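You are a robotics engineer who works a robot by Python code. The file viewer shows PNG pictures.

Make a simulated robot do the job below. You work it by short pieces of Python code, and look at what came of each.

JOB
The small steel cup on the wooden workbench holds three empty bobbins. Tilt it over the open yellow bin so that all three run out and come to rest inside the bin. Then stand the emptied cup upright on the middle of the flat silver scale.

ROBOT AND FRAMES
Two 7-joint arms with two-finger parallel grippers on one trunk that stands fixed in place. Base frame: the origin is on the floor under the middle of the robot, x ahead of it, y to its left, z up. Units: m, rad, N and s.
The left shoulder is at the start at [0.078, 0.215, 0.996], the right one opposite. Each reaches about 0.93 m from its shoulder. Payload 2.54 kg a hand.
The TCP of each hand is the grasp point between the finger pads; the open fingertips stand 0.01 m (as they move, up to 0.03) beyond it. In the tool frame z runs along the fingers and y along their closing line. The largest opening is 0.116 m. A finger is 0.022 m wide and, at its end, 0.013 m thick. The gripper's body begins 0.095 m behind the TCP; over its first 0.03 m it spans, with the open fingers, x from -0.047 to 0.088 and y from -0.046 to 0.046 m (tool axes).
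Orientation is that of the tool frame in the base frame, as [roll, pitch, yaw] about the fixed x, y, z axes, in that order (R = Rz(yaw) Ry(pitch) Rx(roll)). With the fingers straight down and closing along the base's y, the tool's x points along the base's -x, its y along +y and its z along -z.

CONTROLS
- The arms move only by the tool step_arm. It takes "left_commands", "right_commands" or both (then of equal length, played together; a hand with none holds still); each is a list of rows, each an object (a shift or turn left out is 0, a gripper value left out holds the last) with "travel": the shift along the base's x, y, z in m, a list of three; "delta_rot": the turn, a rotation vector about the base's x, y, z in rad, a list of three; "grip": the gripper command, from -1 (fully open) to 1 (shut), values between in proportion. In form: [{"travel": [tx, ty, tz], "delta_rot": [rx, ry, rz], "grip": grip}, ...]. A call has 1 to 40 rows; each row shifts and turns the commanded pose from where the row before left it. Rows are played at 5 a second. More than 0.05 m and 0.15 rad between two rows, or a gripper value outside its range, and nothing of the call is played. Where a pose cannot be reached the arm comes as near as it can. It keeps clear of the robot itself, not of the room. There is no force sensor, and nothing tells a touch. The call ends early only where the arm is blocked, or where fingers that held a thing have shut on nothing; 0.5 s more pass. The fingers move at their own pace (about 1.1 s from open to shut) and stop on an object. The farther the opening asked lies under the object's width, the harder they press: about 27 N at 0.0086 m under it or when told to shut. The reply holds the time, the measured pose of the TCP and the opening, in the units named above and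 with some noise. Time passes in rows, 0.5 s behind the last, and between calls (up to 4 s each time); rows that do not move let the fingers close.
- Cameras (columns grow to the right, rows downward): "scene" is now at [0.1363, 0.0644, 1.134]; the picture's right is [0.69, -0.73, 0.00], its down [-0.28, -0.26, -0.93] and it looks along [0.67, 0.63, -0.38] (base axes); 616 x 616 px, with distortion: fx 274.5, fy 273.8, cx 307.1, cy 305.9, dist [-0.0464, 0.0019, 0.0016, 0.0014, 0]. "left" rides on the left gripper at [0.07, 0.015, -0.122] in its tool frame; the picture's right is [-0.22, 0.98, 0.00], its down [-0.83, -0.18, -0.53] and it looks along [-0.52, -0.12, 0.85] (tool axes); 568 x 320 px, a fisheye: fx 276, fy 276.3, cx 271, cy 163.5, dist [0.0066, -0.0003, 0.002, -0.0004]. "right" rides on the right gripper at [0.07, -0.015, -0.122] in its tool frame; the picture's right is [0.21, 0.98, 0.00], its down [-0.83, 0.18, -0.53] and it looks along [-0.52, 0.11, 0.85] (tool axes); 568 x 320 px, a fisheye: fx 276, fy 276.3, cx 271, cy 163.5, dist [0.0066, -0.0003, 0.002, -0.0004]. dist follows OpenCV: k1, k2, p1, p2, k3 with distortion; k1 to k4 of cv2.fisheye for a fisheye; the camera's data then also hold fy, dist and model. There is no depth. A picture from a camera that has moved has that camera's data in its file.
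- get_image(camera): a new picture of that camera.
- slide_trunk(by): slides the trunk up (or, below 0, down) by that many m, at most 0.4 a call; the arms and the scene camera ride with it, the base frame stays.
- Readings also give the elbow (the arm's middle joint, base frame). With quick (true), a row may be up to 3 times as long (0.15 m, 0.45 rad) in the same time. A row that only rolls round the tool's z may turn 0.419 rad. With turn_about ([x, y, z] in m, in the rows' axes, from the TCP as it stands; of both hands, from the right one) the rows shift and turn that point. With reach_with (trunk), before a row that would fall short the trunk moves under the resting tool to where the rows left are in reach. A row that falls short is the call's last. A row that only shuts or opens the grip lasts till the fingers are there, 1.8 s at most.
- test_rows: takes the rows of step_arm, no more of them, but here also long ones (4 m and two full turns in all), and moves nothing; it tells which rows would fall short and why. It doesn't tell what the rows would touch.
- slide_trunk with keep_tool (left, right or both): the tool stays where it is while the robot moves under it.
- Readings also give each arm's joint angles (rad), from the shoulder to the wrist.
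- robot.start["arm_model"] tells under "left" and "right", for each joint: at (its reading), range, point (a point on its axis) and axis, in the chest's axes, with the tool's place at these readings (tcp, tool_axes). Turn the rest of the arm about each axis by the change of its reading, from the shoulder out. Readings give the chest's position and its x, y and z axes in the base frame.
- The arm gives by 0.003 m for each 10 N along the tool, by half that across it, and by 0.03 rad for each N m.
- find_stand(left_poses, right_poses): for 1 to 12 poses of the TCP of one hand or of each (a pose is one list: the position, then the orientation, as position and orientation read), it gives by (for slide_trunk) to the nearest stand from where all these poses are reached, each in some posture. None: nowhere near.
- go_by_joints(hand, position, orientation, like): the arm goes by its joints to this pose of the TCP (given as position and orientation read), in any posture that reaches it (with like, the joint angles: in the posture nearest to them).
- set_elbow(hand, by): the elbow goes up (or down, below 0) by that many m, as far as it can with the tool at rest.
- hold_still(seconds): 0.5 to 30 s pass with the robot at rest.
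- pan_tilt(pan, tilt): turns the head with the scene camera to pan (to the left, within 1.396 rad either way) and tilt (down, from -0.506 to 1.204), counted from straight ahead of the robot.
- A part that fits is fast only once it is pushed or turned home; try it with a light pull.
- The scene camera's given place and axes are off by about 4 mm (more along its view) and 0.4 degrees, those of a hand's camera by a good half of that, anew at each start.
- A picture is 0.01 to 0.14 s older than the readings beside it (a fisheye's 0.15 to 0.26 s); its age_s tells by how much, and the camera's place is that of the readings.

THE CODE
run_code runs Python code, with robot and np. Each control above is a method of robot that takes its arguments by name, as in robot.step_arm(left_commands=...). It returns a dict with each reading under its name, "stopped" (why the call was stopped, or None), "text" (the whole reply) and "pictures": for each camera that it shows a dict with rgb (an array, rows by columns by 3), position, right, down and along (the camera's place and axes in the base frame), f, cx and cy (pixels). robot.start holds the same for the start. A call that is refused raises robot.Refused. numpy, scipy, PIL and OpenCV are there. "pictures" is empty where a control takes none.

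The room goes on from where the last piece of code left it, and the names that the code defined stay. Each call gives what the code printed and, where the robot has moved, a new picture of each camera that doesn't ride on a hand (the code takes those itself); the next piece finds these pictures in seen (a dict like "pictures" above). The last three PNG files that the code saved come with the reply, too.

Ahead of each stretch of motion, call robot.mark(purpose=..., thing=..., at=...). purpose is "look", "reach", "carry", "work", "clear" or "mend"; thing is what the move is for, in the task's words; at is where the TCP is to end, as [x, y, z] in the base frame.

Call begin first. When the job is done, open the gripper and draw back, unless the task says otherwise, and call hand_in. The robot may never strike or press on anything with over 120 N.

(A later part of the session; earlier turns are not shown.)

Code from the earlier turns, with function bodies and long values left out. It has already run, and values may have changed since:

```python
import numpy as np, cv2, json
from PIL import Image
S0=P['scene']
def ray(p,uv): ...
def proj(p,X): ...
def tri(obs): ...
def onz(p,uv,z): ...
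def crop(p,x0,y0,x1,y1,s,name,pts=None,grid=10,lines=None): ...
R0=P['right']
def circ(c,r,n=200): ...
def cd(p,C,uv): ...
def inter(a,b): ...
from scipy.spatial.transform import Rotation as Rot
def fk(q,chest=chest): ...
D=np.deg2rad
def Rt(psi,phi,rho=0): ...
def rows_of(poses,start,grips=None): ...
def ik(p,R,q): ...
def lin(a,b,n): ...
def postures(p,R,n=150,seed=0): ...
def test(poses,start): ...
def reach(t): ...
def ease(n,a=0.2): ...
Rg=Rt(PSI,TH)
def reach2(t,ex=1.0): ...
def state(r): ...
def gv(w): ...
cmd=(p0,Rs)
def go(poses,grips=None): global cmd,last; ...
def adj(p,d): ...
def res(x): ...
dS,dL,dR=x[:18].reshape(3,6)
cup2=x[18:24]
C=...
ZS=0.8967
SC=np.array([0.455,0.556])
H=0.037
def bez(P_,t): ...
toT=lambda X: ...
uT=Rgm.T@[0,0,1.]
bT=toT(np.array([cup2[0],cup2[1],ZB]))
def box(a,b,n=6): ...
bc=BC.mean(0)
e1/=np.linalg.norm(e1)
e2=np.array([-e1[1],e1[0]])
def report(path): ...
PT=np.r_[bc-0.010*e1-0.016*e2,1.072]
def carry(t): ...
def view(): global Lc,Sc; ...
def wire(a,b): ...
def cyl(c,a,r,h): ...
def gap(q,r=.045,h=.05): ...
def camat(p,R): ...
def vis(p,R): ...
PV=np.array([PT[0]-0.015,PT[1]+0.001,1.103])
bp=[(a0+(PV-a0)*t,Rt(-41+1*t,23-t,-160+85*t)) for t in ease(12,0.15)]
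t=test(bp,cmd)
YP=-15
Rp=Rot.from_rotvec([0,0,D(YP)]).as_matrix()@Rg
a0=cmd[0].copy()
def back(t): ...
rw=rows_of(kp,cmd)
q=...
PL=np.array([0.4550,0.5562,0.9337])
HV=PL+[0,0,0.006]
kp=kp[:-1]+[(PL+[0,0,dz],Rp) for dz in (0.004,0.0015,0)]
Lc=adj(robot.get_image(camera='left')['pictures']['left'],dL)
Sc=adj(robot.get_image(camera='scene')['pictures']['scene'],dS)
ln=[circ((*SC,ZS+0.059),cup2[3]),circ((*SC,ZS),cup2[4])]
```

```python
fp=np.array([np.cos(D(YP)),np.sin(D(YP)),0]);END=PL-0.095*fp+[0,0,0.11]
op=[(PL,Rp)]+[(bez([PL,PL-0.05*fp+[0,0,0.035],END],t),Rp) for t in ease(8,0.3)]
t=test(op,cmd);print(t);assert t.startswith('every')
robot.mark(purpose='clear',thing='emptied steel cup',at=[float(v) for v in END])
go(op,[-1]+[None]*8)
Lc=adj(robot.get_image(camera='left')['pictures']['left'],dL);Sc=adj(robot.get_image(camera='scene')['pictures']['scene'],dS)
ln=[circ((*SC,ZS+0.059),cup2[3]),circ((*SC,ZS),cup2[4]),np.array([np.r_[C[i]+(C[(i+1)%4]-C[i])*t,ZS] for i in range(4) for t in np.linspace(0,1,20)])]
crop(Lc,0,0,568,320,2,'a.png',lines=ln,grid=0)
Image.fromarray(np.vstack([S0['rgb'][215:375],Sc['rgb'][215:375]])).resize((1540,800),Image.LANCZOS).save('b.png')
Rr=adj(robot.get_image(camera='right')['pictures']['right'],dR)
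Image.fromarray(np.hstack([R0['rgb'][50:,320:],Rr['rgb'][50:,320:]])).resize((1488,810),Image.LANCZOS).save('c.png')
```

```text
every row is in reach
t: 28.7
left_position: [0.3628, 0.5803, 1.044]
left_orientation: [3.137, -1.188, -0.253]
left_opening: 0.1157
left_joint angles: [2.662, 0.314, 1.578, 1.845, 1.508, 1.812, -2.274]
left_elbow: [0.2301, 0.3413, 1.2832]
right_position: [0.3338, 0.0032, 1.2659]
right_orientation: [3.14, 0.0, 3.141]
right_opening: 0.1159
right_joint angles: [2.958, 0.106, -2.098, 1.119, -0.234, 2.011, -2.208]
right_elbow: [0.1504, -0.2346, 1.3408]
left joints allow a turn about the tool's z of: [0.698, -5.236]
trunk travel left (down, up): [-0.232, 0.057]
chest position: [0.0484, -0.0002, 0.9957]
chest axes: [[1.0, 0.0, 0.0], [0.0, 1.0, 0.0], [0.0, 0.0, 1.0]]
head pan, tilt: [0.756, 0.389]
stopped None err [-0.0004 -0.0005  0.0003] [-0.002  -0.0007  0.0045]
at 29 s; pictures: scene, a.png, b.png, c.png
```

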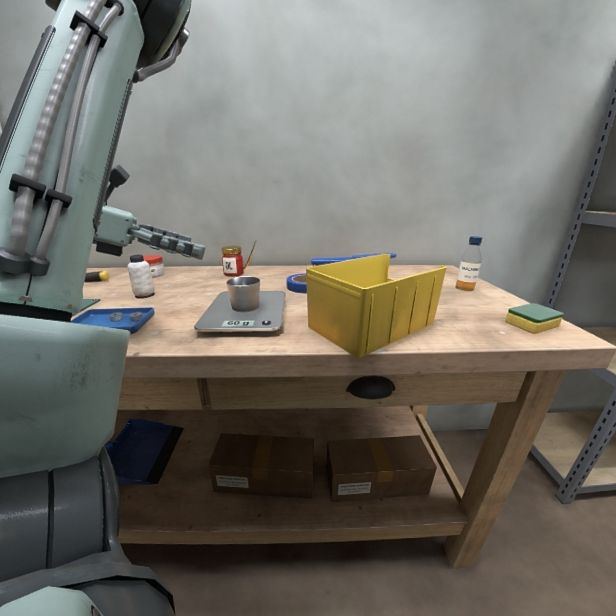

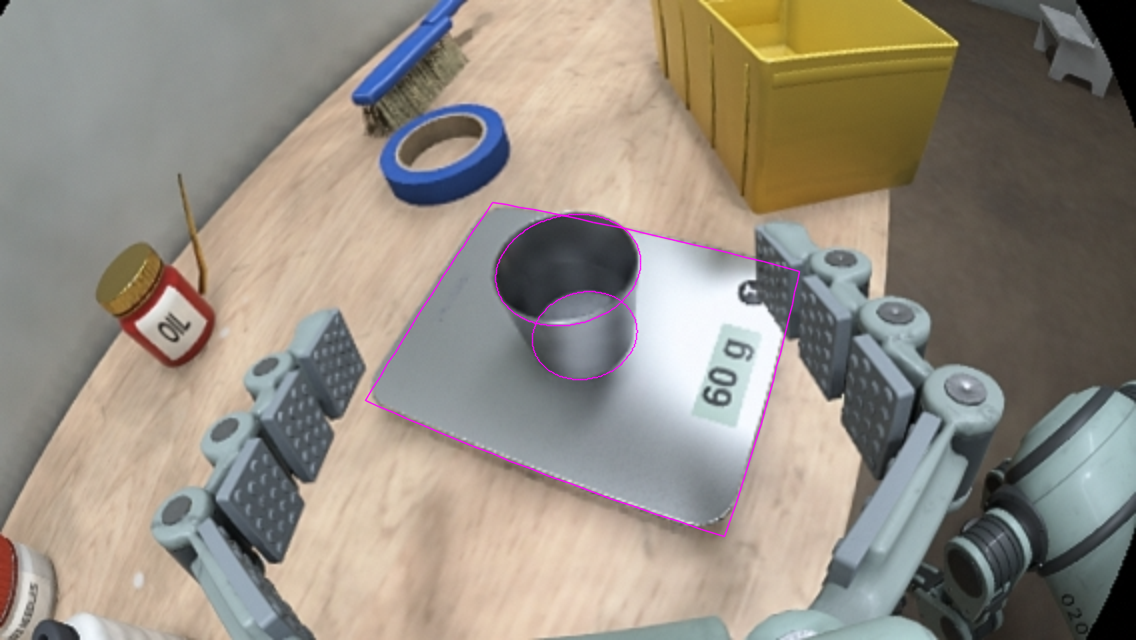

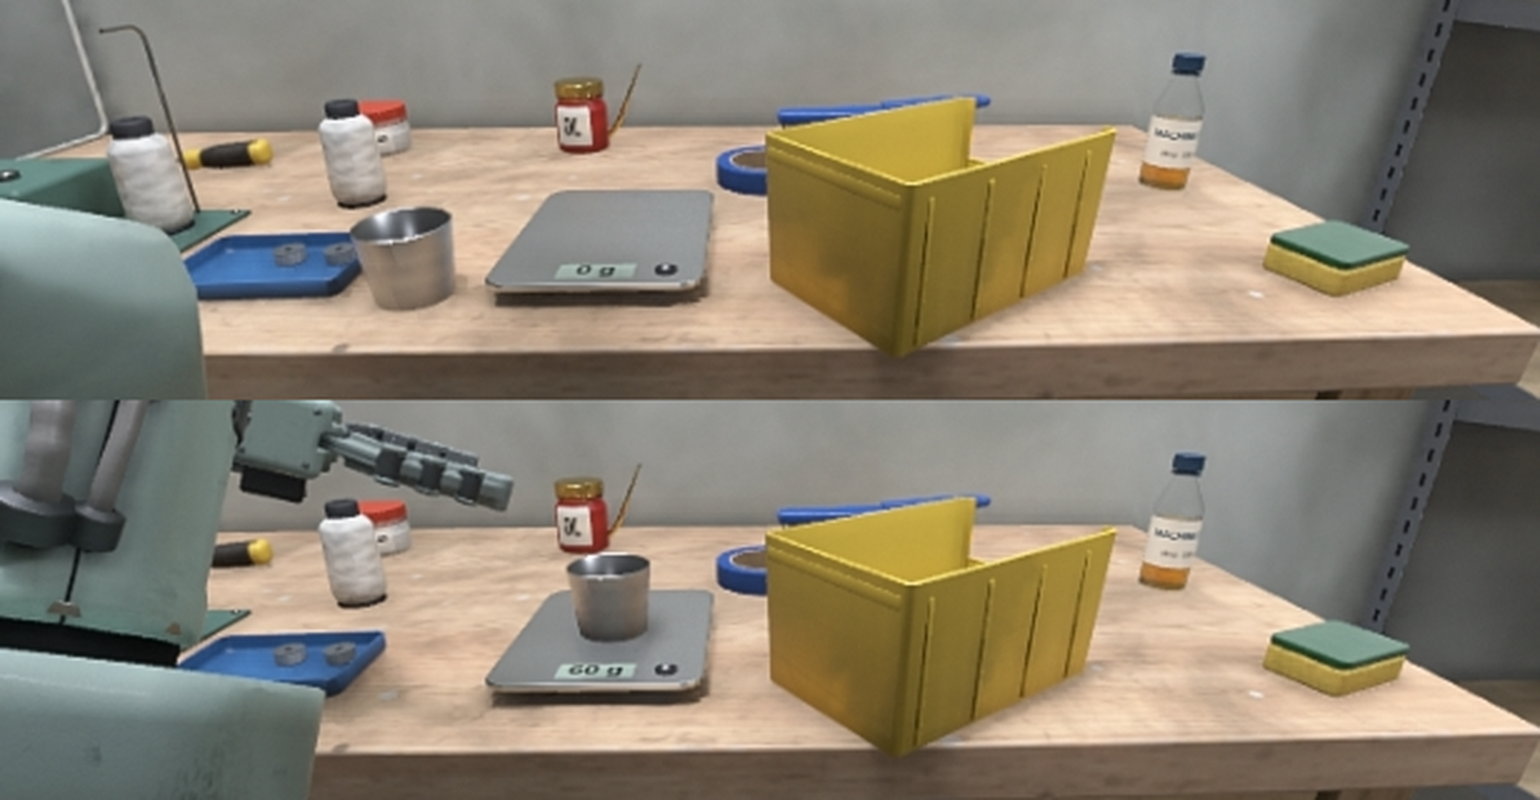

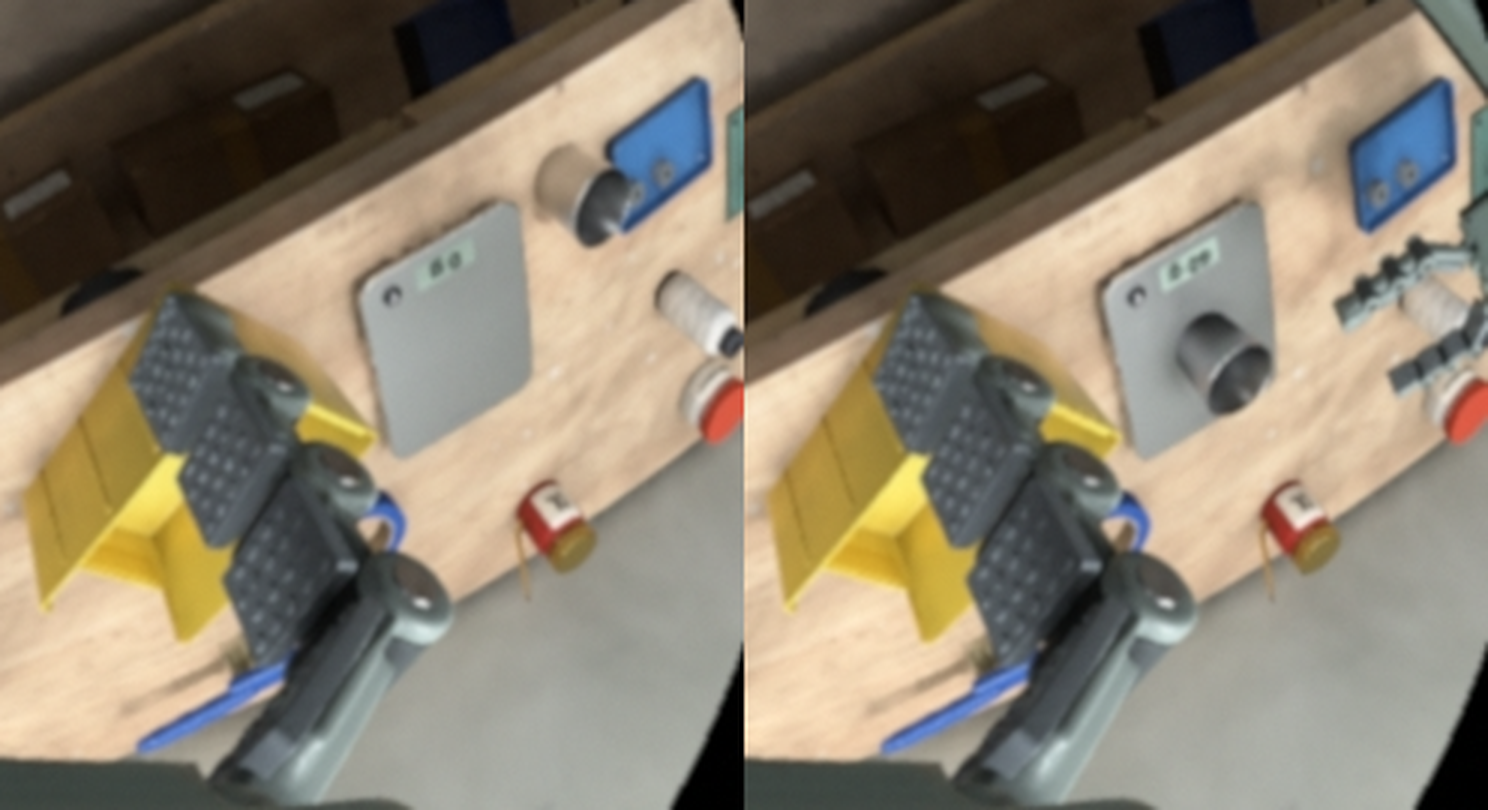

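Request:
hand_in()

```text
Handed in.
```

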